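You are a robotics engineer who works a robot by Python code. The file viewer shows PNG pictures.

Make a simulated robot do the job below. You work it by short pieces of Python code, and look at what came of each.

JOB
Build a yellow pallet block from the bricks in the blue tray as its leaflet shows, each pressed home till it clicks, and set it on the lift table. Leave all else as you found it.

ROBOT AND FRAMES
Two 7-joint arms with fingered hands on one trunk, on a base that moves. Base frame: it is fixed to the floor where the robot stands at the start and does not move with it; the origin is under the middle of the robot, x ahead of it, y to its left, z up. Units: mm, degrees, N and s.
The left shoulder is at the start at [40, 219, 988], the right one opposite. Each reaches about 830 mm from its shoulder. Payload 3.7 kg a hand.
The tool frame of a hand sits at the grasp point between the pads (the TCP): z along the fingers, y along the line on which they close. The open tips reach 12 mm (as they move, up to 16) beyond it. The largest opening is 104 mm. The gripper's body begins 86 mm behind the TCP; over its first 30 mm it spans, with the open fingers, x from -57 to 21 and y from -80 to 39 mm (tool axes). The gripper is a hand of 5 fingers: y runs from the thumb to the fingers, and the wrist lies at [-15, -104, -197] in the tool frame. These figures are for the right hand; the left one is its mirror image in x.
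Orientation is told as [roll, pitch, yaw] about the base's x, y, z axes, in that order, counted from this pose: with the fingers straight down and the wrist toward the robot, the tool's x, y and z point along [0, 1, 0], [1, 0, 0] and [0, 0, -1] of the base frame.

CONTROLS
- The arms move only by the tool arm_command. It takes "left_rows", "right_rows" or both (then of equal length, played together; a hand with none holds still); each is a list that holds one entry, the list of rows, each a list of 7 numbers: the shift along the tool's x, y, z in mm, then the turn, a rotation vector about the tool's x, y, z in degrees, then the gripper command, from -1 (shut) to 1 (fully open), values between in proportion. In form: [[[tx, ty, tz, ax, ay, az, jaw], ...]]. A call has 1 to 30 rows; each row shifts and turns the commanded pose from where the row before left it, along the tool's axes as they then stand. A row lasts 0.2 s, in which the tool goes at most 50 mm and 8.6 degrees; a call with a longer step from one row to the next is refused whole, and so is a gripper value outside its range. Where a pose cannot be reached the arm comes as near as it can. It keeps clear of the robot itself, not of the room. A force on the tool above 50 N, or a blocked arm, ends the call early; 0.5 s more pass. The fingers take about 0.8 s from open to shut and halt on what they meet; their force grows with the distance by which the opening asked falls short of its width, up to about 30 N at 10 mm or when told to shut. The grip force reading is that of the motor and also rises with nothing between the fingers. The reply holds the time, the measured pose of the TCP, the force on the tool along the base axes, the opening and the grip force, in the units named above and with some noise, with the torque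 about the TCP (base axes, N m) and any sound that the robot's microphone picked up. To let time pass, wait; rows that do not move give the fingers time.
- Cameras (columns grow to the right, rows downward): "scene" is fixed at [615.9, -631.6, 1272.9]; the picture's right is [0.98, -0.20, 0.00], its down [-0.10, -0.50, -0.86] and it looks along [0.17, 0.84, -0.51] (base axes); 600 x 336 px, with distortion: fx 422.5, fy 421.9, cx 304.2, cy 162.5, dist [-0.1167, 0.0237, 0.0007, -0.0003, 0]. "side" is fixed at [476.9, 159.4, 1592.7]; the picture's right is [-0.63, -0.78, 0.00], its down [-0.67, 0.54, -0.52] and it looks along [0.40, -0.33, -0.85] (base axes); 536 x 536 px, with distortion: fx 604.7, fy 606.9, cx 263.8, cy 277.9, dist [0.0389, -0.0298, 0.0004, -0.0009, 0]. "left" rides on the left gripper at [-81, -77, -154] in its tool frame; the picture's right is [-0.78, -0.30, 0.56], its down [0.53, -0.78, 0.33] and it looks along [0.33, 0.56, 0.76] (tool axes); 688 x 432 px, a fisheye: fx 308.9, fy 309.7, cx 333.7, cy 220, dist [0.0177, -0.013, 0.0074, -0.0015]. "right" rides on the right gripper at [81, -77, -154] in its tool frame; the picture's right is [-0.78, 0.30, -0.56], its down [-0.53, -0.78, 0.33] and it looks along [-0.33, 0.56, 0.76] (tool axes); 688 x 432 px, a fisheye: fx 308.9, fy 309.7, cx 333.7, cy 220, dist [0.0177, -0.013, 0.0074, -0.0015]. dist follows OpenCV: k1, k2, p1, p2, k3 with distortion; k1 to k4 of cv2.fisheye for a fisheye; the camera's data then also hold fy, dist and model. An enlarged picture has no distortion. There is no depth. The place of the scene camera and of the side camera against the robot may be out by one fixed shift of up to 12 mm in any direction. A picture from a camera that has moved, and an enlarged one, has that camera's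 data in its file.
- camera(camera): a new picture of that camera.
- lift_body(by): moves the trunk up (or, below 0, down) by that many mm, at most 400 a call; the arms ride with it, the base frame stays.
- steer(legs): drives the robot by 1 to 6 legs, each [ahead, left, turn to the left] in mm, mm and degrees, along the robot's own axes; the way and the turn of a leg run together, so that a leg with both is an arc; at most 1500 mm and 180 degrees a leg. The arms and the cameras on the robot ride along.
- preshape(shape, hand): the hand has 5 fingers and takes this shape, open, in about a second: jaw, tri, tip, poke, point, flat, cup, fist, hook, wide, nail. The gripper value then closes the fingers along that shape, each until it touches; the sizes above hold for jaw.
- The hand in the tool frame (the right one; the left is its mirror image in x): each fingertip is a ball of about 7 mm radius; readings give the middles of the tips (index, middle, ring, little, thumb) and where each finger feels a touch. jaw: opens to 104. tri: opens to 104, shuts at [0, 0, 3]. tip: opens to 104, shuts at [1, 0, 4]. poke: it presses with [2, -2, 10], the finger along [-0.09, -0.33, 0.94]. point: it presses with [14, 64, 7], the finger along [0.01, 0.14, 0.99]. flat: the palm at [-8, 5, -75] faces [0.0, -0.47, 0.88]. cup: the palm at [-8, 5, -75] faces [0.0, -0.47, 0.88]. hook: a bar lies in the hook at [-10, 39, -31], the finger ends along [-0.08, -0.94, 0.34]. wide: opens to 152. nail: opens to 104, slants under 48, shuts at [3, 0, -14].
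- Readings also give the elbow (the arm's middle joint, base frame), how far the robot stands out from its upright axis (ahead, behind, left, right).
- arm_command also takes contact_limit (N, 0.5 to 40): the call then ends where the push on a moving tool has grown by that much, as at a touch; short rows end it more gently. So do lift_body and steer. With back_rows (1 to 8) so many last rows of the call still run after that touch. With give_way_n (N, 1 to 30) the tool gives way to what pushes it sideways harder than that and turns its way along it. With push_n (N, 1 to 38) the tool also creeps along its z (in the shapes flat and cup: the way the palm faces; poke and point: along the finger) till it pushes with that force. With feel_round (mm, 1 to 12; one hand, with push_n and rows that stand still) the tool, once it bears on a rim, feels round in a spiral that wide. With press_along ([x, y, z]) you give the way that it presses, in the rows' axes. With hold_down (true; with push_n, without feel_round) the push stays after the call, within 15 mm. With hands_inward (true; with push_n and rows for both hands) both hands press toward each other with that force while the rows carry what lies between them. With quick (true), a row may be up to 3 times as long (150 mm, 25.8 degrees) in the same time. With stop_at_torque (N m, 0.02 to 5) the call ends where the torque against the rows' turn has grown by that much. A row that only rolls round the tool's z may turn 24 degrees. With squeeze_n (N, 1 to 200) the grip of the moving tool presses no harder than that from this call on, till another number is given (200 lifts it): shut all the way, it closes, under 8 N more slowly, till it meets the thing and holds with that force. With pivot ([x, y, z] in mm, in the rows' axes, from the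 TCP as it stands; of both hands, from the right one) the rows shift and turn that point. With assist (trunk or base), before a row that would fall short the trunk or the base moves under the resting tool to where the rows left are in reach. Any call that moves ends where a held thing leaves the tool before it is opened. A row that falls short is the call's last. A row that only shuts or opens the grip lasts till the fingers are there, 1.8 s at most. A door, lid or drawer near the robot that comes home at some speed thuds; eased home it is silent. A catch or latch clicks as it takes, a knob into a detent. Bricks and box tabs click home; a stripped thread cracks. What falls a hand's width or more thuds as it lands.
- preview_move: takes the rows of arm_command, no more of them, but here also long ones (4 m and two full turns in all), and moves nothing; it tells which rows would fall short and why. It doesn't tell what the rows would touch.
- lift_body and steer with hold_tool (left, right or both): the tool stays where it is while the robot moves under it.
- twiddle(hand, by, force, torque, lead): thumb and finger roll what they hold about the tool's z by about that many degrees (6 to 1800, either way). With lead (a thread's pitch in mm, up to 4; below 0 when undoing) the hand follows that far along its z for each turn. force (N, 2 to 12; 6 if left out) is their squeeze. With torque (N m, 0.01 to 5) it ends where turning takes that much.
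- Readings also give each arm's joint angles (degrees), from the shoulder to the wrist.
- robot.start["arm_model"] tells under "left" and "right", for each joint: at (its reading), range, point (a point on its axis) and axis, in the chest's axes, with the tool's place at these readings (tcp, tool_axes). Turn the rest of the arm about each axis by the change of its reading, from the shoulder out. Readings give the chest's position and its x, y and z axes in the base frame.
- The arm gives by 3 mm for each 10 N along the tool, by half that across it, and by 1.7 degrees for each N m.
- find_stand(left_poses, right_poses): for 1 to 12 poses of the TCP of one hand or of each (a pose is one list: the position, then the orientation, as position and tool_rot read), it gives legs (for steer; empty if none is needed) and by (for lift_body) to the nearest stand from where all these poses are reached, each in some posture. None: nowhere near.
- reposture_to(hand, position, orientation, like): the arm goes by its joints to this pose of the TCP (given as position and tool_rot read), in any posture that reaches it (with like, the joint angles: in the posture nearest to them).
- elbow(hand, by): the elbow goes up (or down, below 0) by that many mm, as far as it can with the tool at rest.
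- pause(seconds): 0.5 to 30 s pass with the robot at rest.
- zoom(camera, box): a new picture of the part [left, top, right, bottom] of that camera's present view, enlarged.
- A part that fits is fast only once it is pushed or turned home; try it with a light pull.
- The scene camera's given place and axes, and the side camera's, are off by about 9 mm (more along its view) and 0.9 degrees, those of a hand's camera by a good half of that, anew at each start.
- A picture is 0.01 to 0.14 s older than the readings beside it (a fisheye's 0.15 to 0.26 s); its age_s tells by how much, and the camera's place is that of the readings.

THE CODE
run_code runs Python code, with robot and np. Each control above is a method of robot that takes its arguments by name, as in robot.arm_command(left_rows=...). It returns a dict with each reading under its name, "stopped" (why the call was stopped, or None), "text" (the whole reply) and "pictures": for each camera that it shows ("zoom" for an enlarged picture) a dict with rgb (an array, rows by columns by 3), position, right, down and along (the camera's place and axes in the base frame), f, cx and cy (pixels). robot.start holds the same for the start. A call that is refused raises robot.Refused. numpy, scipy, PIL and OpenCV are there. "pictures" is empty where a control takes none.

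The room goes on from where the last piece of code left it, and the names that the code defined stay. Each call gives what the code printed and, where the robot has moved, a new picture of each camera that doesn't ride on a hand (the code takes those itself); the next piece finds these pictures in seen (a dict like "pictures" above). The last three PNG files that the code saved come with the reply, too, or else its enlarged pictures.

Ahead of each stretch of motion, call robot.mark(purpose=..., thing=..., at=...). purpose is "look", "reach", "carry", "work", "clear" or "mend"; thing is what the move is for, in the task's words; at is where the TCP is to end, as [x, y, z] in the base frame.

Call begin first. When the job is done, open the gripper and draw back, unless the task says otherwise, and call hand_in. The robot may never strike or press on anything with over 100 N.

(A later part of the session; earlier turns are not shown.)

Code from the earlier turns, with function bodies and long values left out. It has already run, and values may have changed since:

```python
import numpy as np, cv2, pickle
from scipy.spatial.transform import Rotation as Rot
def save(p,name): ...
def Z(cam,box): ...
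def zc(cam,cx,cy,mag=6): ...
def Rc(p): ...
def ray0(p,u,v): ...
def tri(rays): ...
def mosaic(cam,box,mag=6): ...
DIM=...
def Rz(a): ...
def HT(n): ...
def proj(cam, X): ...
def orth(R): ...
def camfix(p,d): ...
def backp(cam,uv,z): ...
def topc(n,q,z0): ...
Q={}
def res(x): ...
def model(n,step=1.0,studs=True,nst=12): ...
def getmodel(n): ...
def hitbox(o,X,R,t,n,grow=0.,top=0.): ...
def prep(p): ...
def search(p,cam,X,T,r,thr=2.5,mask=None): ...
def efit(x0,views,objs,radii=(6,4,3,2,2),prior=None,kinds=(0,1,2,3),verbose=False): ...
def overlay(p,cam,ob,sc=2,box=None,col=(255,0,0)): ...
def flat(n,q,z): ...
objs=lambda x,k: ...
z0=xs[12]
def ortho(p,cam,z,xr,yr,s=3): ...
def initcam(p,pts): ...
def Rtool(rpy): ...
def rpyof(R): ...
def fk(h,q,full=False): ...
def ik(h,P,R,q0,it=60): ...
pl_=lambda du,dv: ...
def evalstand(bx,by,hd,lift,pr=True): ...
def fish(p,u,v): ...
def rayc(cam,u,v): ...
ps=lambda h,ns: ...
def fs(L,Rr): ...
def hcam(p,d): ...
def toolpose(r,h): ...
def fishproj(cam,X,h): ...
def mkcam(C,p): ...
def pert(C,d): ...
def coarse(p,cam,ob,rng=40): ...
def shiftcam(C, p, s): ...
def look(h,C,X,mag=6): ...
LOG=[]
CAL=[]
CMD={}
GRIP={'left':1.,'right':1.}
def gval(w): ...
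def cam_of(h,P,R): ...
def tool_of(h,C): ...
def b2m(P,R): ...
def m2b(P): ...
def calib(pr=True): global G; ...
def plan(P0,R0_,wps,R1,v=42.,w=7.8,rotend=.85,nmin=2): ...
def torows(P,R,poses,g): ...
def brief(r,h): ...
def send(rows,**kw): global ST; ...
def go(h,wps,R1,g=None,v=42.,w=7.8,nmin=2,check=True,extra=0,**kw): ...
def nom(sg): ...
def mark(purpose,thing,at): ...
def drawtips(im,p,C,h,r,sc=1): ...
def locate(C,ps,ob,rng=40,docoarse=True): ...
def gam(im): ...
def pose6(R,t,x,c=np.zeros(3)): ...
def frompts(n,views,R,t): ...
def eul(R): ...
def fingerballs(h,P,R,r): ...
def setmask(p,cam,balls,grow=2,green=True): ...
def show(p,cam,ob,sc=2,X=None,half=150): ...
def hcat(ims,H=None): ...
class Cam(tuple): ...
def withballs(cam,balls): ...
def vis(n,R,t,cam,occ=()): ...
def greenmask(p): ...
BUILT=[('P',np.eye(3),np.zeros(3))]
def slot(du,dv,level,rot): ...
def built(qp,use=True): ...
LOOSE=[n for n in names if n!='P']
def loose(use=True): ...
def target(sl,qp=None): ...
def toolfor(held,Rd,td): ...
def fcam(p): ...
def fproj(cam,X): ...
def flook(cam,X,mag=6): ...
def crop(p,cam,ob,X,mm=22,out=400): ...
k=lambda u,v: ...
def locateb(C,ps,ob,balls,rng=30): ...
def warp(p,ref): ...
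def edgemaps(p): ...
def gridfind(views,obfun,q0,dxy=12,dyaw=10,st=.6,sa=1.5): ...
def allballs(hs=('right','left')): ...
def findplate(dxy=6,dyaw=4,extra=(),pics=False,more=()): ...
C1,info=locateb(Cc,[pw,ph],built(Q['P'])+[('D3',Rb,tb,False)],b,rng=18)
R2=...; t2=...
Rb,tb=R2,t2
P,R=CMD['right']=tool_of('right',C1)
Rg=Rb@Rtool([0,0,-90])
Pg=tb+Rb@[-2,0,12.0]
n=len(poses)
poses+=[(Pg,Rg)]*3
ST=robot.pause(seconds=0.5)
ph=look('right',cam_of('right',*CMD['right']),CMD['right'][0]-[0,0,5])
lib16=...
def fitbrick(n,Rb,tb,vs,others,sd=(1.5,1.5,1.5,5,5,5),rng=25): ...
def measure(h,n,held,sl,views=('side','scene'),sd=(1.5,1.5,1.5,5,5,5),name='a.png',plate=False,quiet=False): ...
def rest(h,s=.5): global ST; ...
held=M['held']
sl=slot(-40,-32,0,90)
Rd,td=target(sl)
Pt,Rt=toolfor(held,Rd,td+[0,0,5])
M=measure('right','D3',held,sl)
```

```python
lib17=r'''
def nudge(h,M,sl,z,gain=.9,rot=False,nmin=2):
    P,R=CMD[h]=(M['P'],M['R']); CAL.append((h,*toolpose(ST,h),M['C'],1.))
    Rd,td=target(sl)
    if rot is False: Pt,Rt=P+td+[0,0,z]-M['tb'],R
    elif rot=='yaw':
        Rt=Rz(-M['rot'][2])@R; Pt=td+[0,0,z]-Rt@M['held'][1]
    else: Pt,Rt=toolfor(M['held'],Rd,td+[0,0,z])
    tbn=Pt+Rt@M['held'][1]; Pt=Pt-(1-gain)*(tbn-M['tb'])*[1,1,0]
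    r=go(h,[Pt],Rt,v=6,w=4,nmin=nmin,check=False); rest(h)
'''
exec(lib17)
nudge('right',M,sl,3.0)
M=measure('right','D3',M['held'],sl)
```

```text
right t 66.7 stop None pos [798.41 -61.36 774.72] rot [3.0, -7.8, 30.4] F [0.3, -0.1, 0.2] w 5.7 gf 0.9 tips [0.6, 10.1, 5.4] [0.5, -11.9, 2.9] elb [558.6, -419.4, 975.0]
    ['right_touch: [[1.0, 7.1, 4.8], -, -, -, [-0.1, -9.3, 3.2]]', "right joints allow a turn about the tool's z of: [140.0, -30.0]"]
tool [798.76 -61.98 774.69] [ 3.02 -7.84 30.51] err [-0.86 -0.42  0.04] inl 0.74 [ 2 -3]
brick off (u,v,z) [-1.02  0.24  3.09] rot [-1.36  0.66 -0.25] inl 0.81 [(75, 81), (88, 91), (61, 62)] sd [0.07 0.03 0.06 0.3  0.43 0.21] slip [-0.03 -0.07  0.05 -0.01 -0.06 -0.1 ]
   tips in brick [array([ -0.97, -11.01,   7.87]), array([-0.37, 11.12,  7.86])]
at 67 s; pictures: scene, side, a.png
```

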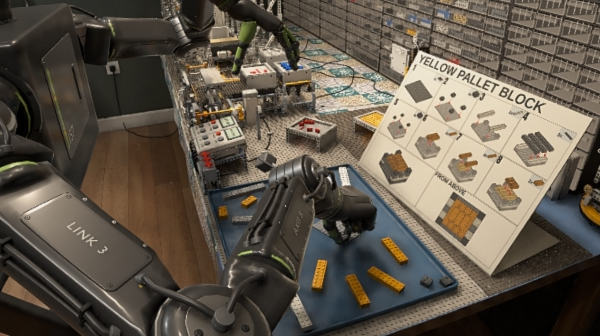

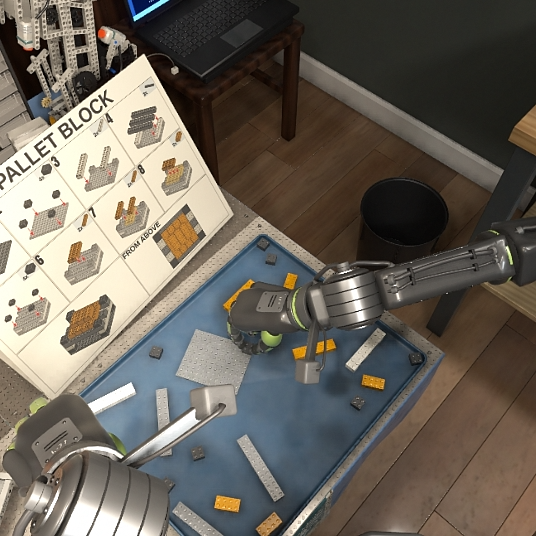

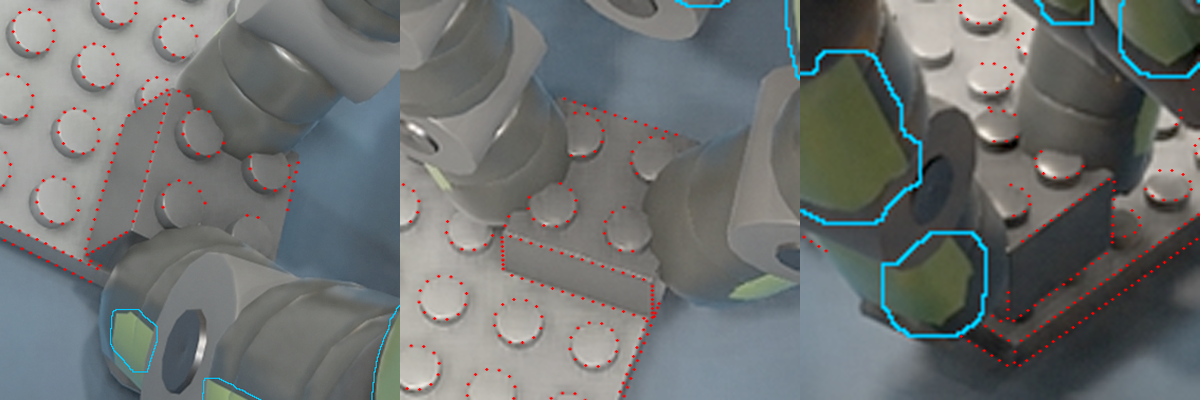

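```python
nudge('right',M,sl,2.7,gain=.8)
M=measure('right','D3',M['held'],sl)
for rows,kw,r in LOG[-3:]: print(r['right_joint angles'],r['chest position'])
print(ST['right_joint angles'])
```

```text
right t 67.8 stop None pos [800.31 -60.45 775.62] rot [3.0, -7.9, 30.5] F [-0.2, -0.3, 0.0] w 5.7 gf 0.1 tips [0.6, 10.1, 5.4] [0.5, -11.9, 2.9] elb [559.0, -416.6, 973.5]
    ['right_touch: [[0.8, 7.2, 3.3], -, -, -, [0.3, -9.1, 2.5]]', "right joints allow a turn about the tool's z of: [140.0, -190.0]"]
tool [799.58 -61.68 774.66] [ 3.02 -7.85 30.52] err [0.03 0.02 0.36] inl 0.74 [-1  1]
brick off (u,v,z) [-0.18  0.05  3.06] rot [-1.33  0.65 -0.23] inl 0.79 [(76, 81), (84, 91), (59, 62)] sd [0.06 0.03 0.06 0.31 0.42 0.2 ] slip [-0.01 -0.   -0.   -0.    0.04  0.01]
   tips in brick [array([ -0.97, -11.02,   7.87]), array([-0.37, 11.11,  7.86])]
[59.9, 42.1, -78.9, 108.1, 35.7, -52.5, 49.7] [277.1, -18.9, 1094.2]
[59.8, 42.4, -78.8, 108.2, 35.8, -52.3, 49.7] [277.0, -19.0, 1094.2]
[59.8, 42.2, -78.8, 108.0, 35.8, -52.3, 49.6] [277.0, -19.0, 1094.2]
[59.8, 42.2, -78.8, 108.0, 35.8, -52.3, 49.6]
at 68 s; pictures: scene, side, a.png
```

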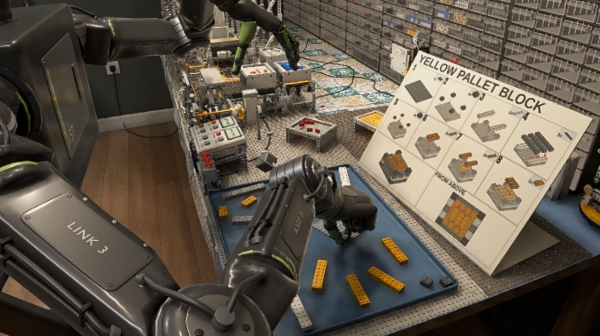

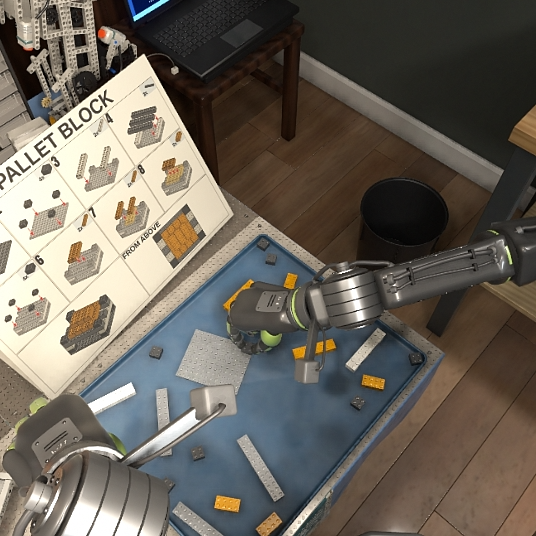

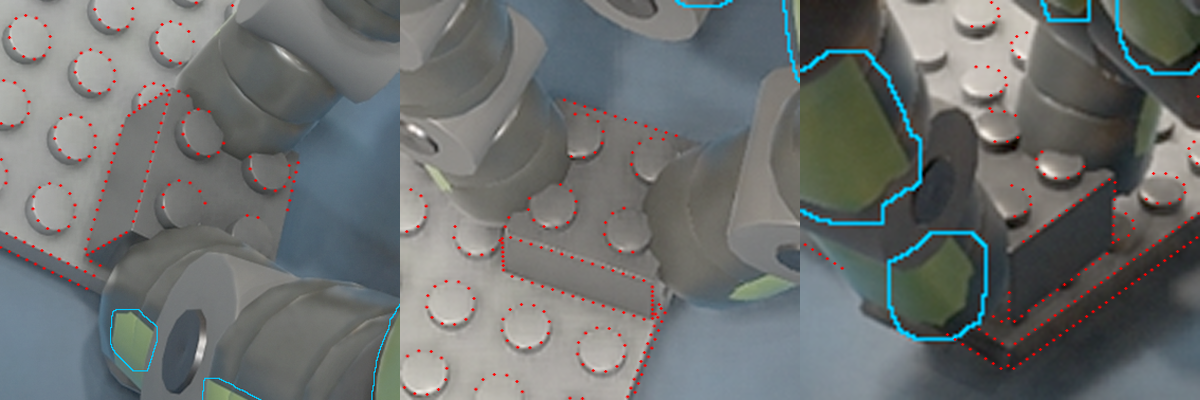

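```python
P,R=CMD['right']=(M['P'],M['R']); CAL.append(('right',*toolpose(ST,'right'),M['C'],1.))
mark('clear','dark grey 2x2 brick',P+[0,0,14])
poses=[(P,R),(P,R),(P+[0,0,4],R),(P+[0,0,11],R),(P+[0,0,14],R)]
r=send({'right':torows(P,R,poses,[gval(14),gval(21),gval(21),gval(21),gval(21)])}); CMD['right']=poses[-1]; rest('right')
Rd,td=target(sl); P,R=CMD['right']; held2=(R.T@Rd,(td+[0,0,1.5]-P)@R)
M=measure('right','D3',held2,sl,plate=(3,3))
```

```text
right t 70.5 stop None pos [799.71 -62.95 789.82] rot [3.0, -7.9, 30.5] F [0.0, -0.5, -0.3] w 21.0 gf 0.0 tips [0.5, 16.4, 4.3] [-1.4, -19.9, 2.5] elb [562.8, -420.6, 985.2]
    ["right joints allow a turn about the tool's z of: [140.0, -190.0]"]
plate [815.16 -11.94  32.91] moved [-0.   -0.01  0.01] inl 0.77 2308
tool [800.13 -61.9  790.54] [ 3.   -7.8  30.52] err [ 0.55 -0.21  1.88] inl 0.74 [-7  5]
brick off (u,v,z) [-0.12 -0.01  1.48] rot [-1.18  0.83 -0.2 ] inl 0.85 [(113, 128), (133, 147), (95, 102)] sd [0.05 0.03 0.06 0.25 0.26 0.16] slip [-0.75  0.15 -1.91 -0.01 -1.48 -0.18]
   tips in brick [array([ -2.08, -17.77,  27.14]), array([-2.64, 18.53, 24.64])]
at 71 s; pictures: scene, side, a.png
```

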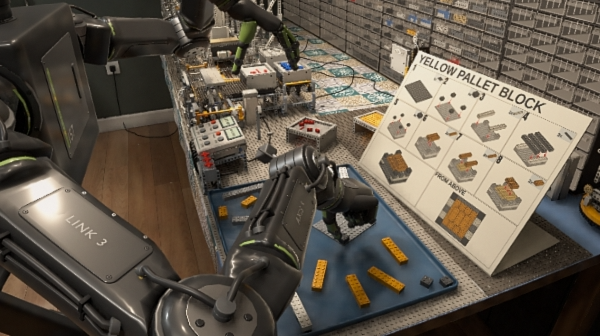

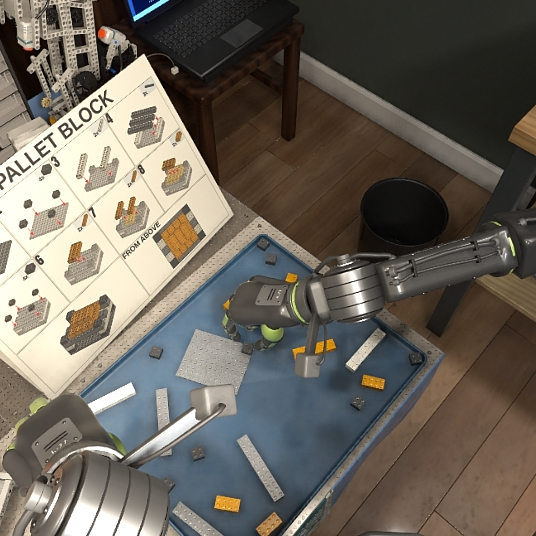

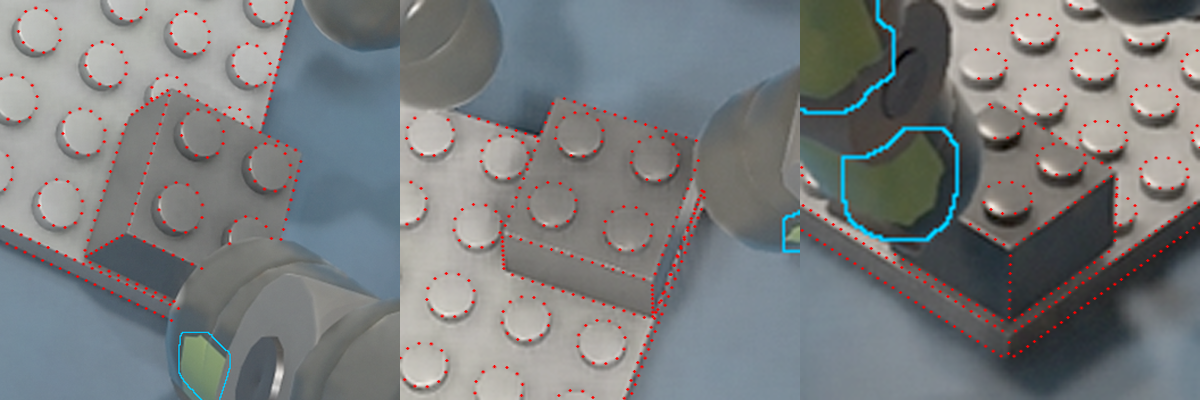

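```python
P,R=CMD['right']=(M['P']-[0,0,.9],M['R']); CAL.append(('right',*toolpose(ST,'right'),M['C'],1.))
Rt=Rtool([0,0,Q['P'][2]]); Ph=M['tb']+[0,0,11.3+11+1.5]
mark('work','dark grey 2x2 brick',Ph-[0,0,10])
r=go('right',[Ph],Rt,gval(.5),v=5,w=4,nmin=3,extra=1)
poses=[(Ph-[0,0,z],Rt) for z in np.arange(2,17,2.)]
r=send({'right':torows(Ph,Rt,poses,GRIP['right'])},contact_limit=12); CMD['right']=b2m(*toolpose(r,'right'))
print(r['text'])
ph=look('right',cam_of('right',*CMD['right']),M['tb']+[0,0,6]); q=flook('scene',M['tb']); q2=flook('side',M['tb'])
save(hcat([gam(ph['rgb'])[144:544,144:544],cv2.resize(gam(q['rgb'])[80:213,233:366],(400,400),interpolation=cv2.INTER_CUBIC),cv2.resize(gam(q2['rgb'])[190:323,200:333],(400,400),interpolation=cv2.INTER_CUBIC)]),'a.png')
```

```text
right t 72.5 stop None pos [798.61 -60.55 785.42] rot [0.2, 0.0, 33.3] F [-0.7, -0.4, -0.1] w 0.1 gf 10.3 tips [2.0, 6.3, 3.9] [0.3, -3.5, 3.4] elb [582.4, -401.9, 995.0]
    ["right joints allow a turn about the tool's z of: [150.0, -180.0]"]
right t 74.4 stop None pos [800.01 -59.35 773.42] rot [0.2, -0.3, 33.2] F [1.9, -0.1, 7.1] w 0.1 gf 9.9 tips [4.0, -6.7, -0.6] [-6.2, 5.8, -1.0] elb [585.0, -398.8, 991.1]
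    ["right joints allow a turn about the tool's z of: [150.0, -180.0]"]
time_s: 74.4
left_position: [688.1, 182.6, 1013.2]
left_tool_rot: [0.0, 0.1, 4.1]
left_contact_force: [-0.7, -0.6, 0.7]
left_ft_torque: [0.01, 0.0, -0.03]
left_gripper_width: 103.9
left_gripper_force: 0.1
left_shape: jaw
left_fingertips: [[-5.5, 58.1, 3.6], [11.2, 58.8, 4.8], [28.3, 59.9, 0.3], [42.9, 57.4, -19.1], [0.6, -58.9, 2.0]]
left_joint angles: [72.7, 41.4, -42.4, 127.8, 61.0, -115.4, 63.0]
left_elbow: [523.4, 417.1, 1037.7]
right_position: [788.7, -62.9, 770.8]
right_tool_rot: [0.2, -0.3, 33.2]
right_contact_force: [1.9, -0.1, 7.1]
right_ft_torque: [-0.11, 0.12, 0.05]
right_gripper_width: 0.1
right_gripper_force: 9.9
right_shape: tip
right_fingertips: [[4.0, -6.7, -0.6], [-8.9, 0.4, -58.2], [-24.5, -5.0, -66.3], [-38.4, -6.5, -69.7], [-6.2, 5.8, -1.0]]
right_joint angles: [65.5, 38.4, -81.9, 103.4, 45.5, -57.5, 42.8]
right_elbow: [585.0, -398.8, 991.1]
right joints allow a turn about the tool's z of: [150.0, -180.0]
trunk travel left (down, up): [-333.0, 139.0]
robot x, y, heading: [276.5, -20.2, 4.2]
stands out: [560.0, 383.0, 496.0, 467.0]
chest position: [277.4, -20.0, 1094.6]
chest axes: [[0.9975, 0.0713, -0.0015], [-0.0713, 0.9975, -0.0004], [0.0015, 0.0005, 1.0]]
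at 74 s; pictures: scene, side, a.png
```

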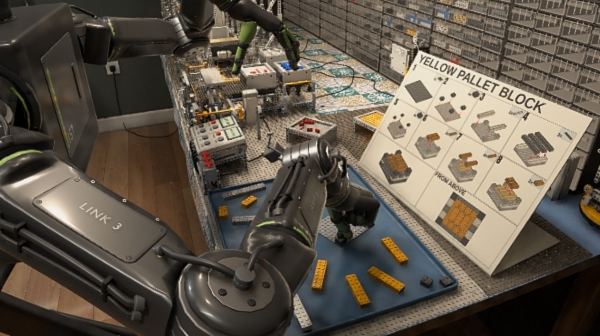

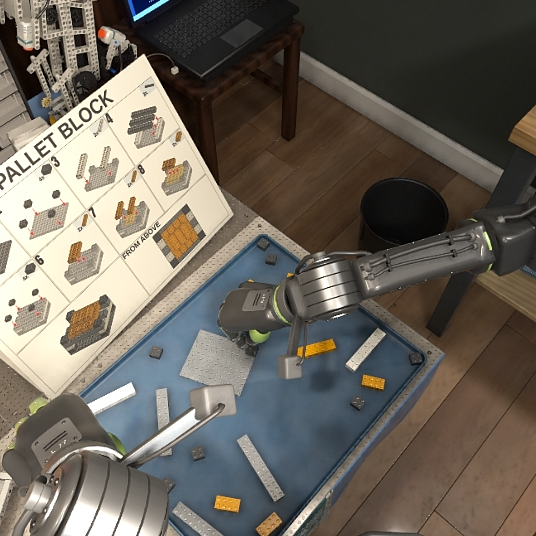

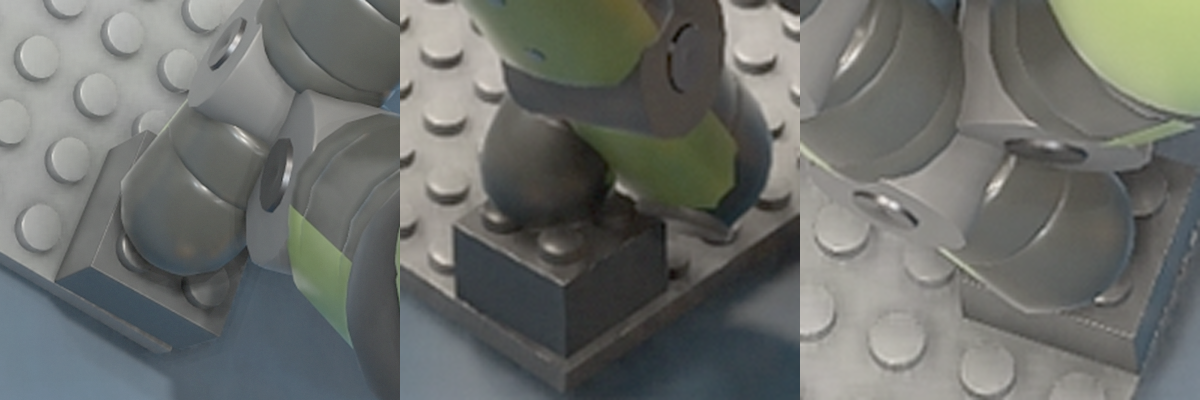

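```python
findplate(4,3)
Rd,td=target(sl)
vs=[(p,lambda x,p=p:withballs(fcam(p),allballs(('right',)))) for p in (q,q2)]
for p in (q,q2): greenmask(p)
Rb,tb,x,info=fitbrick('D3',Rd,td+[0,0,1.3],vs,built(Q['P'],False),(2,2,2,3,3,3))
Rp=Rz(Q['P'][2]); print((tb-td)@Rp,eul(Rd.T@Rb),info['inl'],info['n'])
P,R=CMD['right']; print([(P+R@np.array(ST['right_fingertips'][k])-tb)@Rp for k in (0,4)])
save(hcat([crop(p,cf(0),[('D3',Rb,tb,True)]+built(Q['P']),tb+[0,0,6],20,500) for p,cf in vs]),'a.png')
```

```text
plate [810.74 -15.86  31.71] moved [-4.42 -3.92 -1.2 ] inl 0.76 2199
[0.06 0.02 0.7 ] [-0.7   4.97 -0.09] 0.8940397350993378 [(0, 0, 93, 101), (1, 0, 58, 66)]
[array([ 1.14,  4.44, 13.76]), array([13.91, -5.42, 14.2 ])]
at 74 s; pictures: a.png
```

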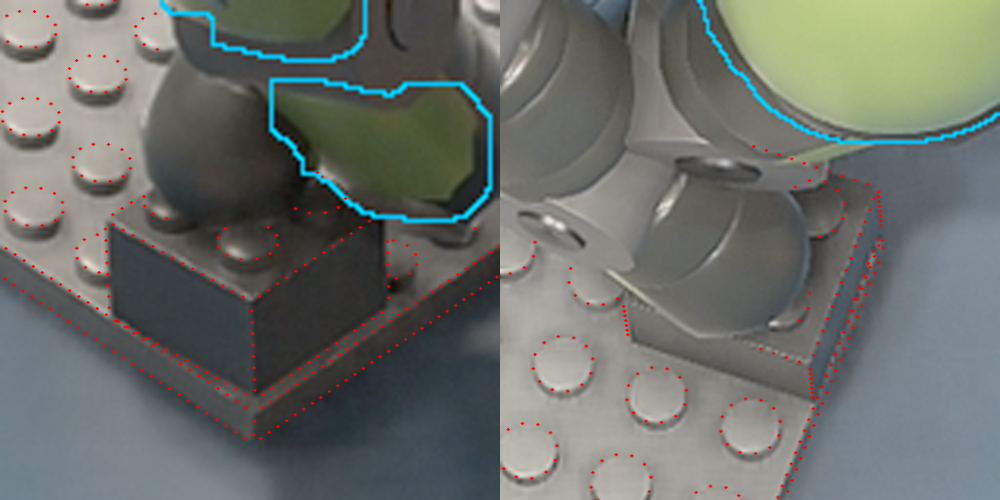

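```python
lib18=r'''
def hand_free(h,uv):
    u,v=uv
    if h=='left': u=667-u
    if not(25<u<660 and 20<v<412): return False
    return (u<300 and not(v>300 and u>260)) or (v<150 and u<480)
def locpick(h,n,name='a.png',refit=True):
    Pc,Rc_=CMD[h]; C=cam_of(h,Pc,Rc_); b=fingerballs(h,Pc,Rc_,ST); ob=loose()+built(Q['P']); cand=[]
    for m in LOOSE+['P']:
        if m==n: continue
        X=np.r_[Q[m][:2],z0+5]; d=X-C[0]; L=np.linalg.norm(d)
        if d@C[1][2]/L>.62 and hand_free(h,fishproj(C,X,h)): cand.append((np.sqrt(DIM[m][0]*DIM[m][1])/L,m))
    cand=[m for _,m in sorted(cand)[::-1][:2]]
    ps=[look(h,C,np.r_[Q[n][:2],z0+8],6 if max(DIM[n])<=4 else 4.5)]+[look(h,C,np.r_[Q[m][:2],z0+5],5) for m in cand]
    for p in ps: greenmask(p)
    s,sc=coarse(ps[0],withballs(mkcam(C,ps[0]),b),[(m,R,t,m==n or m in cand) for m,R,t,_ in ob],int(3.5*ps[0]['f']/200))
    d=np.linalg.norm(np.r_[Q[n][:2],z0]-C[0]); X=np.r_[Q[n][:2],z0]; dep=(X-C[0])@C[1][2]
    x0=np.r_[-(s[0]*C[1][0]+s[1]*C[1][1])*dep/ps[0]['f'],0,0,0]
    Rr=b2m(*toolpose(ST,h))[1]
    def pri(x):
        Pn,Rn=tool_of(h,pert(C,x)); return np.r_[(Pn-Pc)/2.,Rot.from_matrix(Rn@Rr.T).as_rotvec(degrees=True)/.1]
    x,info=efit(x0,[(q,(lambda x,q=q:withballs(mkcam(pert(C,x),q),b))) for q in ps],lambda x,k:ob,radii=(12,10,8,6,6,4,4,3,3,2.5),prior=pri)
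    C1=pert(C,x); P,R=tool_of(h,C1)
    print('tool',P,rpyof(R),'err',P-Pc,'inl',round(info['inl'],2),cand,s,'reading-vision',b2m(*toolpose(ST,h))[0]-P)
    cam=withballs(mkcam(C1,ps[0]),b)
    save(hcat([crop(ps[0],cam,ob,np.r_[Q[n][:2],z0+8],max(28,max(DIM[n])*4+8),360)]+[cv2.resize(show(q,mkcam(C1,q),ob,1),(360,360),interpolation=cv2.INTER_AREA) for q in ps[1:]]),name)
    CMD[h]=(P,R); return C1
def grasp_pose(h,n,yaw,hz=12.6,pitch=-3,shift=(0,0)):
    R=Rz(yaw)@Rtool([0,pitch,0]); mid=np.r_[Q[n][:2],z0]+Rz(yaw)@np.r_[shift,0]
    return mid+[0,0,hz]-(R@[0,0,3.5])*[1,1,0],R
'''
exec(lib18)
BUILT.append(('D3',*slot(-40,-32,0,90))); BUILT[-1]=('D3',BUILT[-1][1],BUILT[-1][2]+[0,0,.7])
P,R=CMD['right']
mark('clear','dark grey 2x2 brick',P+[0,0,16])
poses=[(P+[0,0,5],R),(P+[0,0,12],R),(P+[0,0,20],R),(P+[0,0,26],R)]
r=send({'right':torows(P,R,poses,[gval(.5),gval(.5),gval(26),gval(26)])}); CMD['right']=(poses[-1][0]-[0,0,2],R)
findplate(4,3,pics=True)
```

```text
right t 75.6 stop None pos [797.2  -61.75 791.62] rot [0.3, 0.0, 33.2] F [0.4, 0.4, -0.9] w 21.2 gf 0.0 tips [0.0, 18.4, 4.4] [-1.2, -18.2, 2.5] elb [583.6, -401.5, 1000.2]
    ["right joints allow a turn about the tool's z of: [150.0, -180.0]"]
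plate [813.49 -18.15  28.28] moved [ 2.75 -2.29 -3.43] inl 0.47 912
at 76 s; pictures: scene, side, b.png
```

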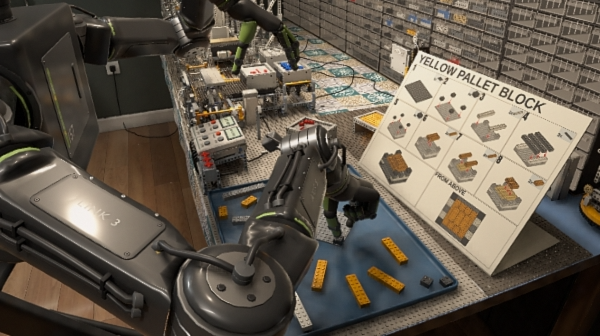

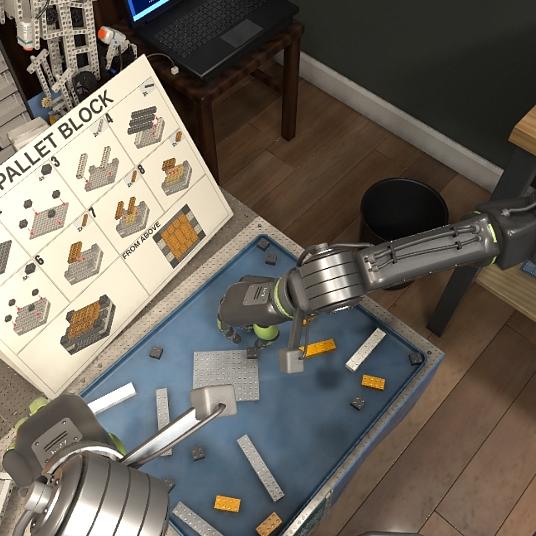

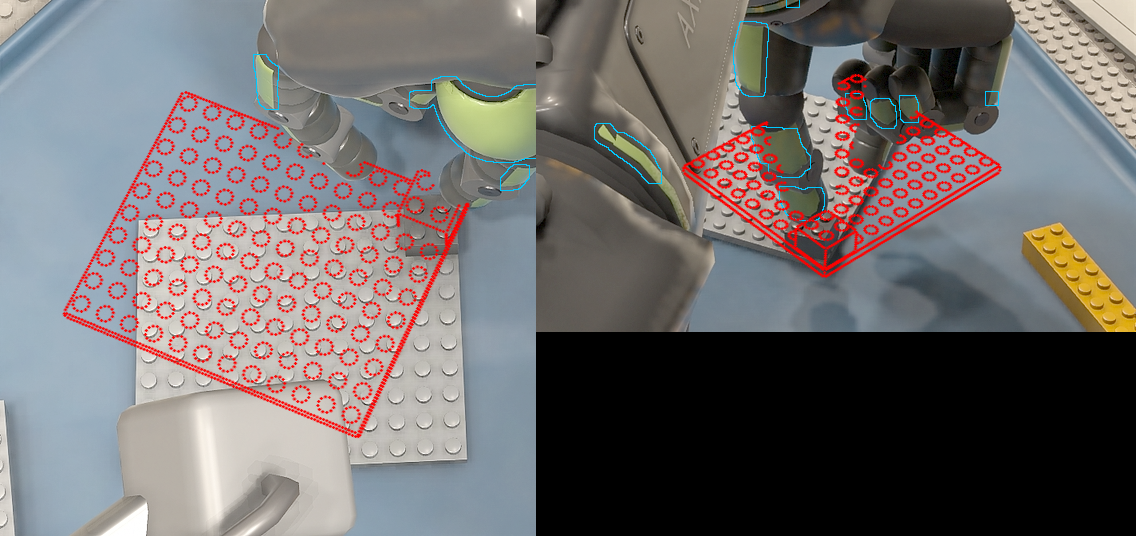

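```python
pp=flook('side',np.r_[Q['P'][:2],z0],5)
X=backp(fcam(pp),[(138,220),(466,459)],z0+3.2); print(X)
Q['P']=np.r_[X.mean(0)[:2],54]
vp=findplate(5,5,pics=True)
rest('right')
Rd,td=target(sl); P,R=CMD['right']; held2=(R.T@Rd,(td+[0,0,1.]-P)@R)
BUILT.pop()
M=measure('right','D3',held2,sl,plate=(2,2))
BUILT.append(('D3',sl[0],sl[1]+[0,0,M['off'][2]]))
```

```text
[[849.66   3.97 759.53]
 [728.12 -26.93 759.53]]
plate [787.1  -10.19  54.1 ] moved [-1.79  1.29  0.1 ] inl 0.74 2131
plate [787.11 -10.21  54.12] moved [ 0.   -0.02  0.02] inl 0.75 2054
tool [797.99 -60.49 792.97] [ 0.19 -0.01 33.24] err [-2.02 -1.14 -4.45] inl 0.59 [ 15 -17]
brick off (u,v,z) [-0.08 -0.06  0.62] rot [ 0.01  4.5  -0.13] inl 0.87 [(106, 115), (96, 110), (100, 108)] sd [0.04 0.04 0.06 0.35 0.3  0.21] slip [ 1.89  1.31  4.   -2.52 -3.91 -0.1 ]
   tips in brick [array([-15.6 , -24.53,  28.4 ]), array([-0.76, 14.43, 29.25])]
at 76 s; pictures: scene, side, b.png, a.png
```

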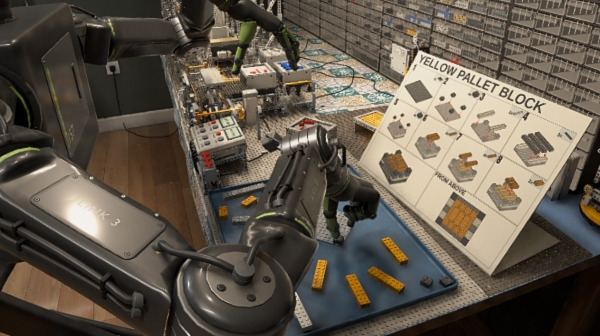

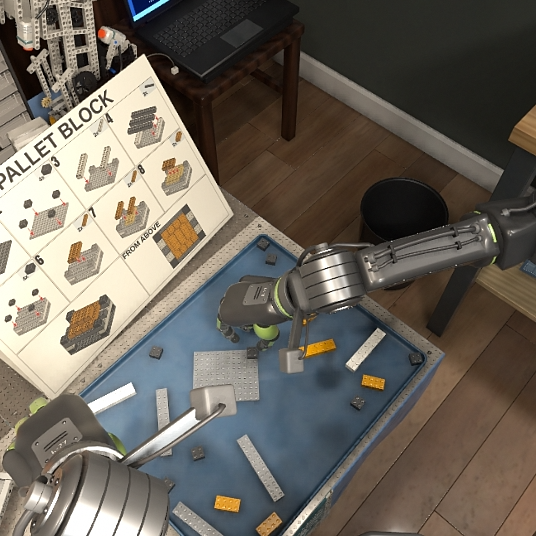

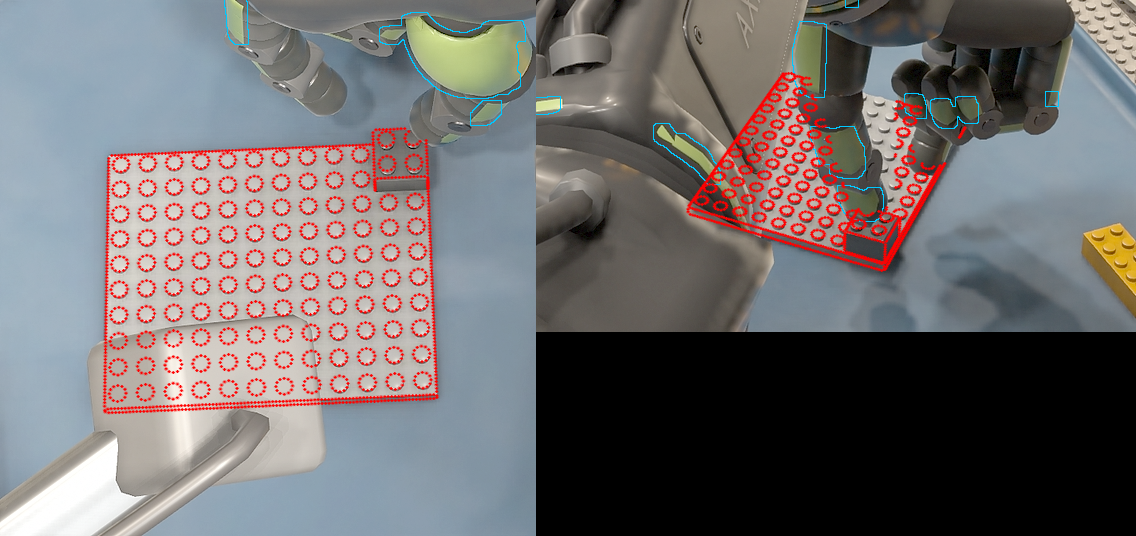

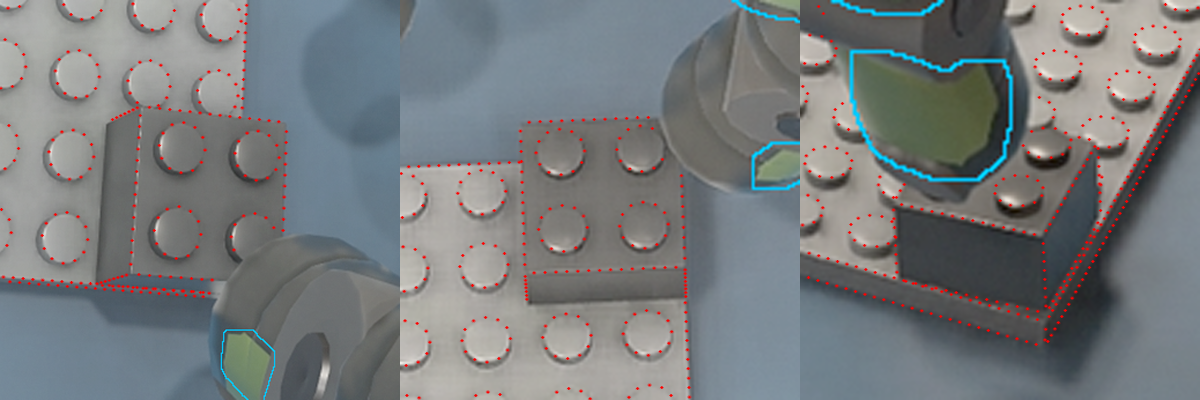

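```python
CMD['right']=(M['P'],M['R'])
mark('work','dark grey 2x2 brick',M['tb']+[0,0,20])
ST=robot.preshape(shape='poke',hand='right'); brief(ST,'right'); print(ST['right_fingertips']); rest('right')
Cc=cam_of('right',*CMD['right']); ph=look('right',Cc,CMD['right'][0],4); q=flook('scene',CMD['right'][0]+[0,0,25],4); q2=flook('side',CMD['right'][0]+[0,0,20],4)
save(hcat([cv2.resize(drawtips(gam(ph['rgb']),ph,Cc,'right',ST),(500,500)),gam(q['rgb'])[:,100:500],cv2.resize(gam(q2['rgb']),(500,500))]),'a.png')
```

```text
right t 77.7 stop None pos [797.2  -61.85 791.52] rot [0.3, 0.0, 33.2] F [-0.7, 0.2, 0.6] w 0.1 gf 0.0 tips [1.7, 4.8, 3.2] [12.0, -0.1, -38.0] elb [583.6, -401.5, 1000.2]
[[1.7, 4.8, 3.2], [-8.3, -4.1, -45.0], [-25.5, -6.8, -51.9], [-39.0, -9.2, -55.0], [12.0, -0.1, -38.0]]
at 78 s; pictures: scene, side, a.png
```

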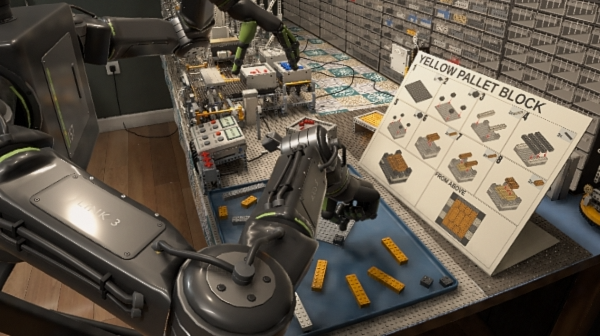

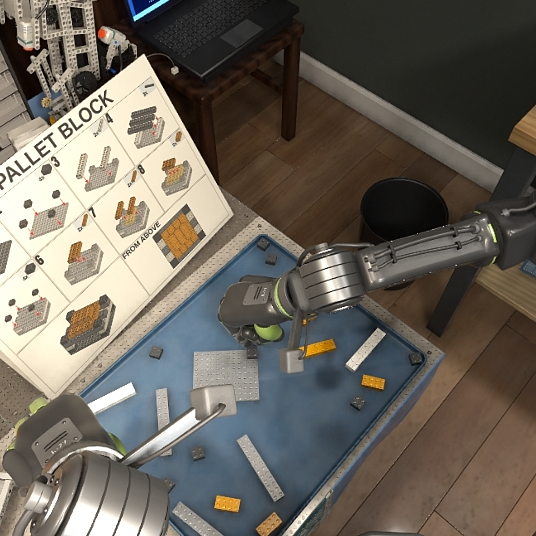

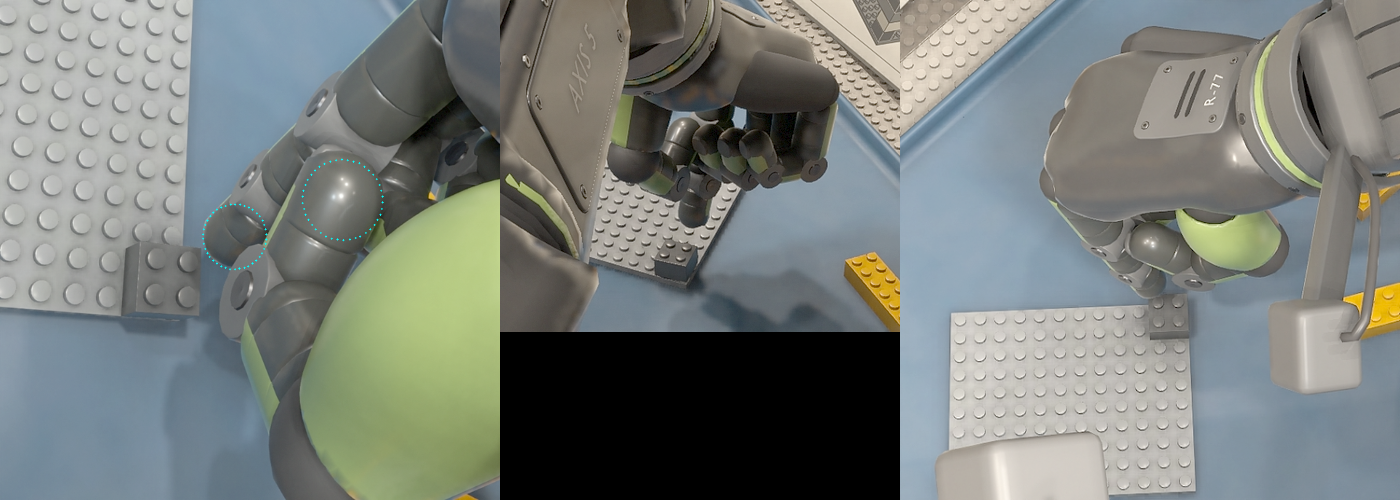

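```python
lib19=r'''
def pokepose(h,X,yaw,tilt=1.):
    """tool pose with the middle of the poking tip at X"""
    sg=1 if h=='right' else -1; d=np.array([-.09*sg,-.33,.94]); d/=np.linalg.norm(d); ax=np.cross(d,[0,0,1]); 
    R=Rtool([0,0,yaw])@Rot.from_rotvec(ax/np.linalg.norm(ax)*np.arccos(d[2])*tilt).as_matrix()
    return np.array(X)-R@np.array(POKE[h]),R
POKE={'right':[1.7,4.8,3.2],'left':[-1.7,4.8,3.2]}
'''
exec(lib19)
Rp=Rz(Q['P'][2]); Xc=M['tb']+Rp@[0,-.5,9.6+7+5]
Pt,Rt=pokepose('right',Xc,36); print(Pt,rpyof(Rt))
r=go('right',[Pt],Rt,1.,v=8,w=7); rest('right')
Cc=cam_of('right',*CMD['right']); ph=look('right',Cc,M['tb']+[0,0,8]); pw=look('right',Cc,np.r_[Q['P'][:2],z0],4)
C1,info=locateb(Cc,[pw,ph],built(Q['P']),[],rng=22); P,R=tool_of('right',C1); print(P-Pt,info['inl'],(P+R@np.array(ST['right_fingertips'][0])-M['tb'])@Rp,ST['right_fingertips'][0])
q=flook('scene',M['tb']); q2=flook('side',M['tb'])
save(hcat([drawtips(gam(overlay(ph,mkcam(C1,ph),built(Q['P']),1)),ph,C1,'right',ST)[144:544,144:544],cv2.resize(gam(q['rgb'])[40:213,213:386],(400,400),interpolation=cv2.INTER_CUBIC),cv2.resize(gam(q2['rgb'])[150:350,170:370],(400,400),interpolation=cv2.INTER_CUBIC)]),'a.png')
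```

```text
[786.62 -66.58 783.02] [  5.47 -19.26  35.07]
right t 79.5 stop None pos [787.41 -67.06 782.22] rot [5.3, -19.3, 35.1] F [-0.7, -0.1, 0.1] w 0.1 gf 0.1 tips [2.2, 0.4, 3.1] [6.7, -3.1, -40.9] elb [525.3, -450.2, 961.6]
    ["right joints allow a turn about the tool's z of: [140.0, -30.0]"]
[ 0.79 -0.4   0.48] 0.7381558838512481 [-3.67  0.46 20.77] [2.2, 0.4, 3.1]
at 80 s; pictures: scene, side, a.png
```

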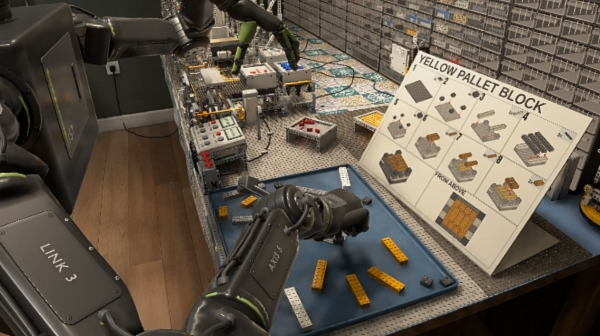

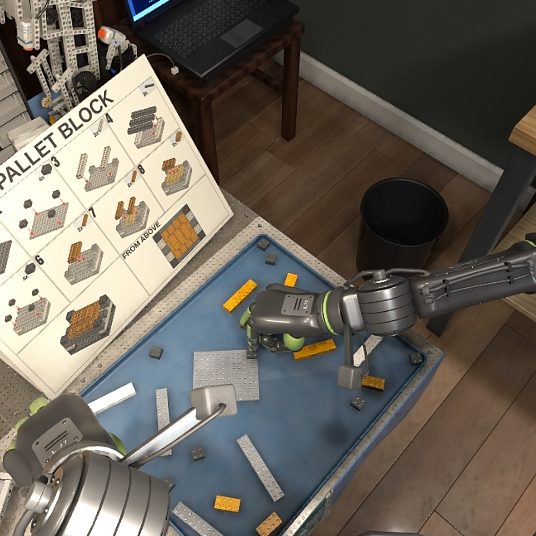

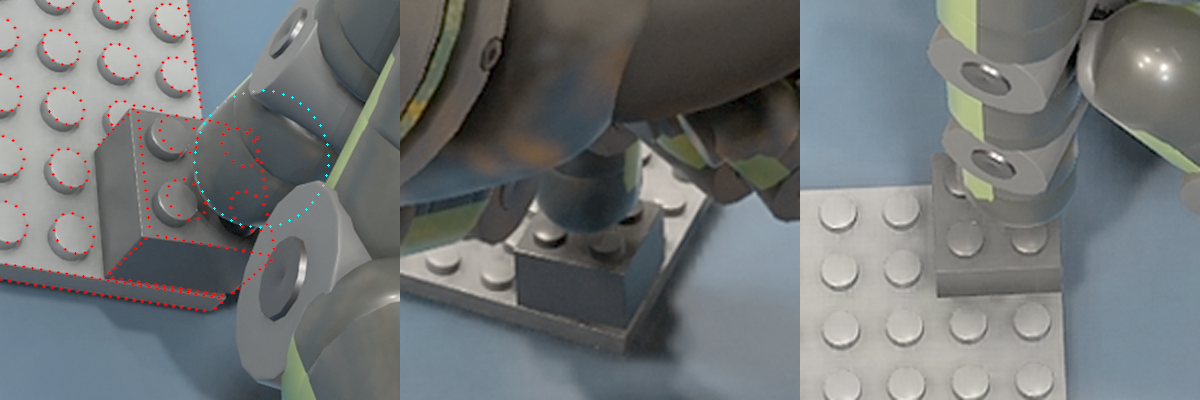

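```python
POKE={'right':[2.4,.3,3.3],'left':[-2.4,.3,3.3]}
CMD['right']=(P,R); CAL.append(('right',*toolpose(ST,'right'),C1,1.))
Xc=M['tb']+Rp@[0,-.5,9.6+7+3]; Pt=Xc-R@POKE['right']
poses=[((P+Pt)/2+[0,0,.5],R),(Pt,R)]+[(Pt-[0,0,z],R) for z in np.arange(1.5,17,1.5)]
r=send({'right':torows(P,R,poses,1.)},contact_limit=15); CMD['right']=b2m(*toolpose(r,'right')); print(CMD['right'][0]-Pt, r['right_ft_torque'])
Cc=cam_of('right',*CMD['right']); ph=look('right',Cc,M['tb']+[0,0,8]);q=flook('scene',M['tb']); q2=flook('side',M['tb'])
save(hcat([gam(ph['rgb'])[144:544,144:544],cv2.resize(gam(q['rgb'])[40:213,213:386],(400,400),interpolation=cv2.INTER_CUBIC),cv2.resize(gam(q2['rgb'])[150:350,170:370],(400,400),interpolation=cv2.INTER_CUBIC)]),'a.png')
```

```text
right t 82.9 stop None pos [791.11 -63.06 773.92] rot [5.3, -20.0, 35.0] F [-1.5, 0.2, 12.2] w 0.1 gf 0.1 tips [2.2, 0.4, 3.1] [6.7, -3.1, -40.9] elb [524.7, -444.2, 955.1]
    ['right_touch: [[-0.3, 2.4, 5.9], -, -, -, -]', "right joints allow a turn about the tool's z of: [100.0, -30.0]"]
[ 0.63  1.66 -8.62] [-0.01, 0.03, 0.03]
at 83 s; pictures: scene, side, a.png
```

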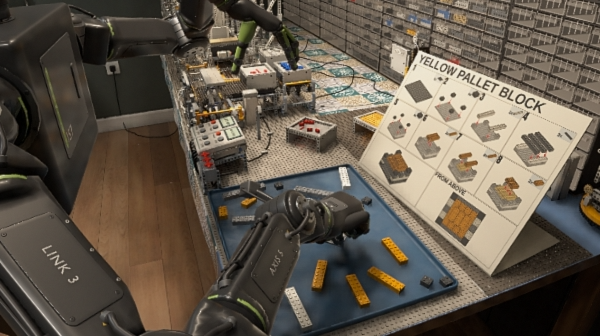

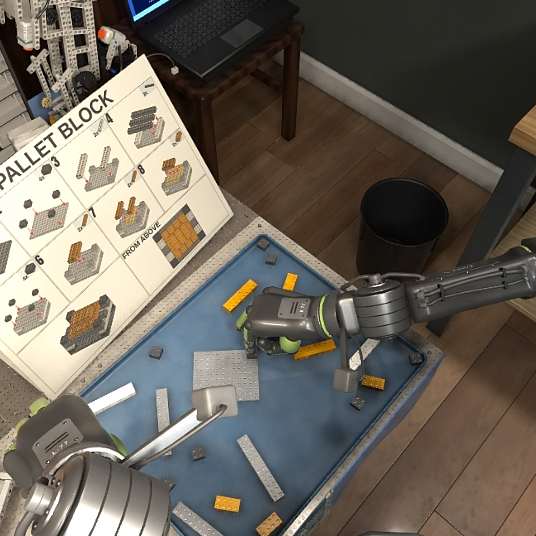

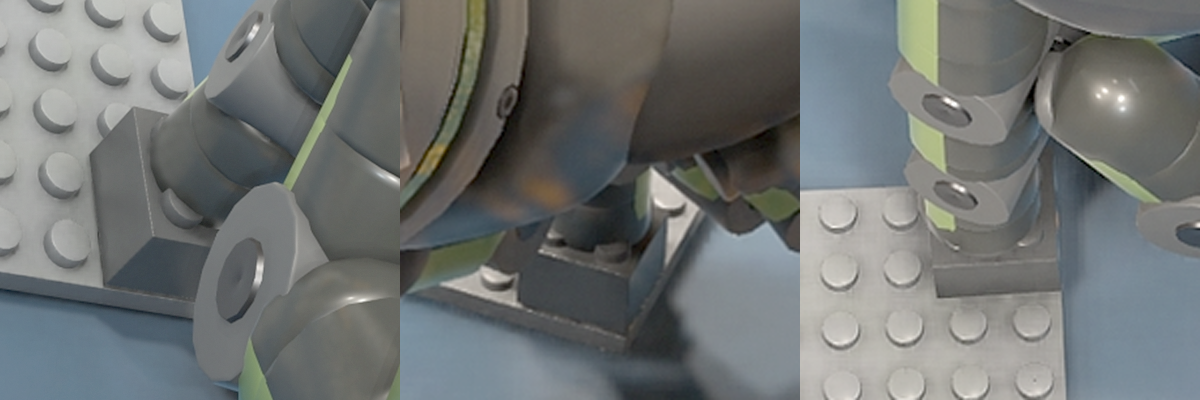

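```python
print(r['text'])
d3=BUILT.pop()
findplate(2,2,extra=[('D3',*target(sl),False)])
Rd,td=target(sl)
def pokeballs(h,P,R): 
    return [(P+R@(np.array(POKE[h])+np.array([0,.42,-.9])*s),8+s*.1) for s in np.arange(0,50,4.)]
b=pokeballs('right',*CMD['right'])
for p in (q,q2): greenmask(p)
vs=[(p,lambda x,p=p:withballs(fcam(p),b)) for p in (q,q2)]
Rb,tb,x,info=fitbrick('D3',Rd,td+[0,0,.3],vs,built(Q['P'],False),(1,1,1,3,3,3))
Rp=Rz(Q['P'][2]); print((tb-td)@Rp,eul(Rd.T@Rb),info['inl'],info['n'],info['sd'])
save(hcat([crop(p,cf(0),[('D3',Rb,tb,True)]+built(Q['P']),tb+[0,0,6],16,500) for p,cf in vs]),'a.png')
BUILT.append(d3)
```

```text
time_s: 82.9
left_position: [687.4, 184.1, 1015.0]
left_tool_rot: [0.0, 0.0, 4.1]
left_contact_force: [-0.7, 0.7, 0.8]
left_ft_torque: [-0.01, -0.03, -0.01]
left_gripper_width: 103.9
left_gripper_force: 0.1
left_shape: jaw
left_fingertips: [[-5.5, 58.1, 3.6], [11.2, 58.8, 4.8], [28.3, 59.9, 0.3], [42.9, 57.4, -19.1], [0.6, -58.9, 2.0]]
left_joint angles: [72.7, 41.4, -42.4, 127.8, 61.0, -115.4, 63.0]
left_elbow: [523.4, 418.2, 1036.7]
right_position: [779.8, -66.6, 771.3]
right_tool_rot: [5.3, -20.0, 35.0]
right_contact_force: [-1.5, 0.2, 12.2]
right_ft_torque: [-0.01, 0.03, 0.03]
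right_gripper_width: 0.1
right_gripper_force: 0.1
right_shape: poke
right_fingertips: [[2.2, 0.4, 3.1], [-8.5, -4.2, -47.6], [-25.8, -7.4, -54.9], [-38.3, -9.5, -62.1], [6.7, -3.1, -40.9]]
right_touch: [[-0.3, 2.4, 5.9], -, -, -, -]
right_joint angles: [50.8, 48.0, -75.4, 111.0, 23.8, -36.0, 51.4]
right_elbow: [524.7, -444.2, 955.1]
right joints allow a turn about the tool's z of: [100.0, -30.0]
trunk travel left (down, up): [-333.0, 139.0]
robot x, y, heading: [276.5, -20.2, 4.2]
stands out: [540.0, 384.0, 495.0, 512.0]
chest position: [275.9, -19.7, 1095.6]
chest axes: [[0.9975, 0.0713, 0.0], [-0.0713, 0.9975, -0.0001], [0.0, 0.0001, 1.0]]
plate [787.1  -10.18  54.12] moved [-0.01  0.02  0.  ] inl 0.73 1623
[ 0.07 -0.02  0.2 ] [1.45 0.39 0.85] 0.8709677419354839 [(0, 0, 76, 85), (1, 0, 48, 50)] [0.07 0.1  0.13 0.78 0.7  0.48]
at 83 s; pictures: a.png
```

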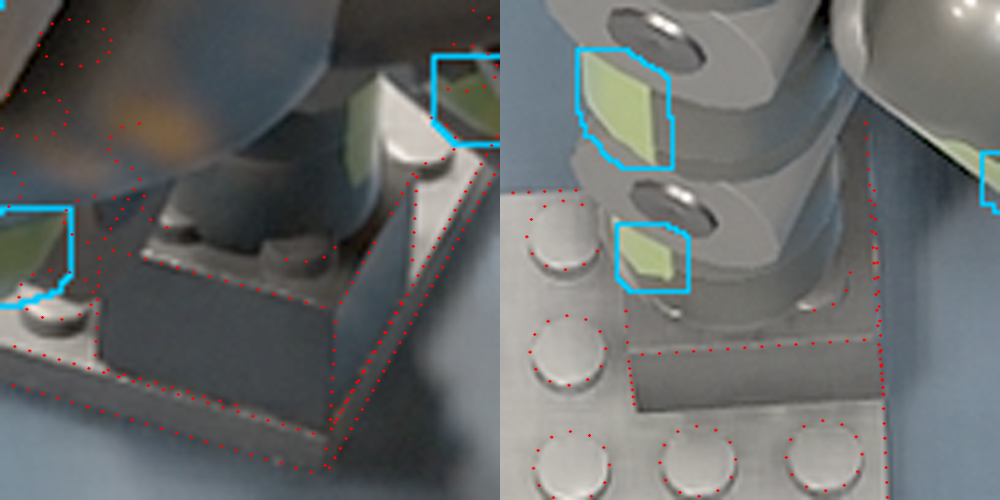

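```python
P,R=CMD['right']
poses=[(P-[0,0,z],R) for z in (1,2,3,4)]
r=send({'right':torows(P,R,poses,1.)},contact_limit=12); CMD['right']=b2m(*toolpose(r,'right')); print(CMD['right'][0]-Pt, r['right_ft_torque'])
Cc=cam_of('right',*CMD['right']); ph=look('right',Cc,M['tb']+[0,0,8]);q=flook('scene',M['tb']); q2=flook('side',M['tb'])
save(hcat([gam(ph['rgb'])[144:544,144:544],cv2.resize(gam(q['rgb'])[40:213,213:386],(400,400),interpolation=cv2.INTER_CUBIC),cv2.resize(gam(q2['rgb'])[150:350,170:370],(400,400),interpolation=cv2.INTER_CUBIC)]),'a.png')
```

```text
right t 83.9 stop None pos [790.41 -61.86 774.42] rot [5.4, -20.4, 35.2] F [-0.2, -0.4, 18.2] w 0.1 gf 0.0 tips [1.6, 1.2, 2.9] [6.3, -2.7, -40.9] elb [525.9, -444.7, 953.6]
    ["right joints allow a turn about the tool's z of: [140.0, -30.0]"]
[-0.07  2.86 -8.12] [0.05, -0.02, 0.04]
at 84 s; pictures: scene, side, a.png
```

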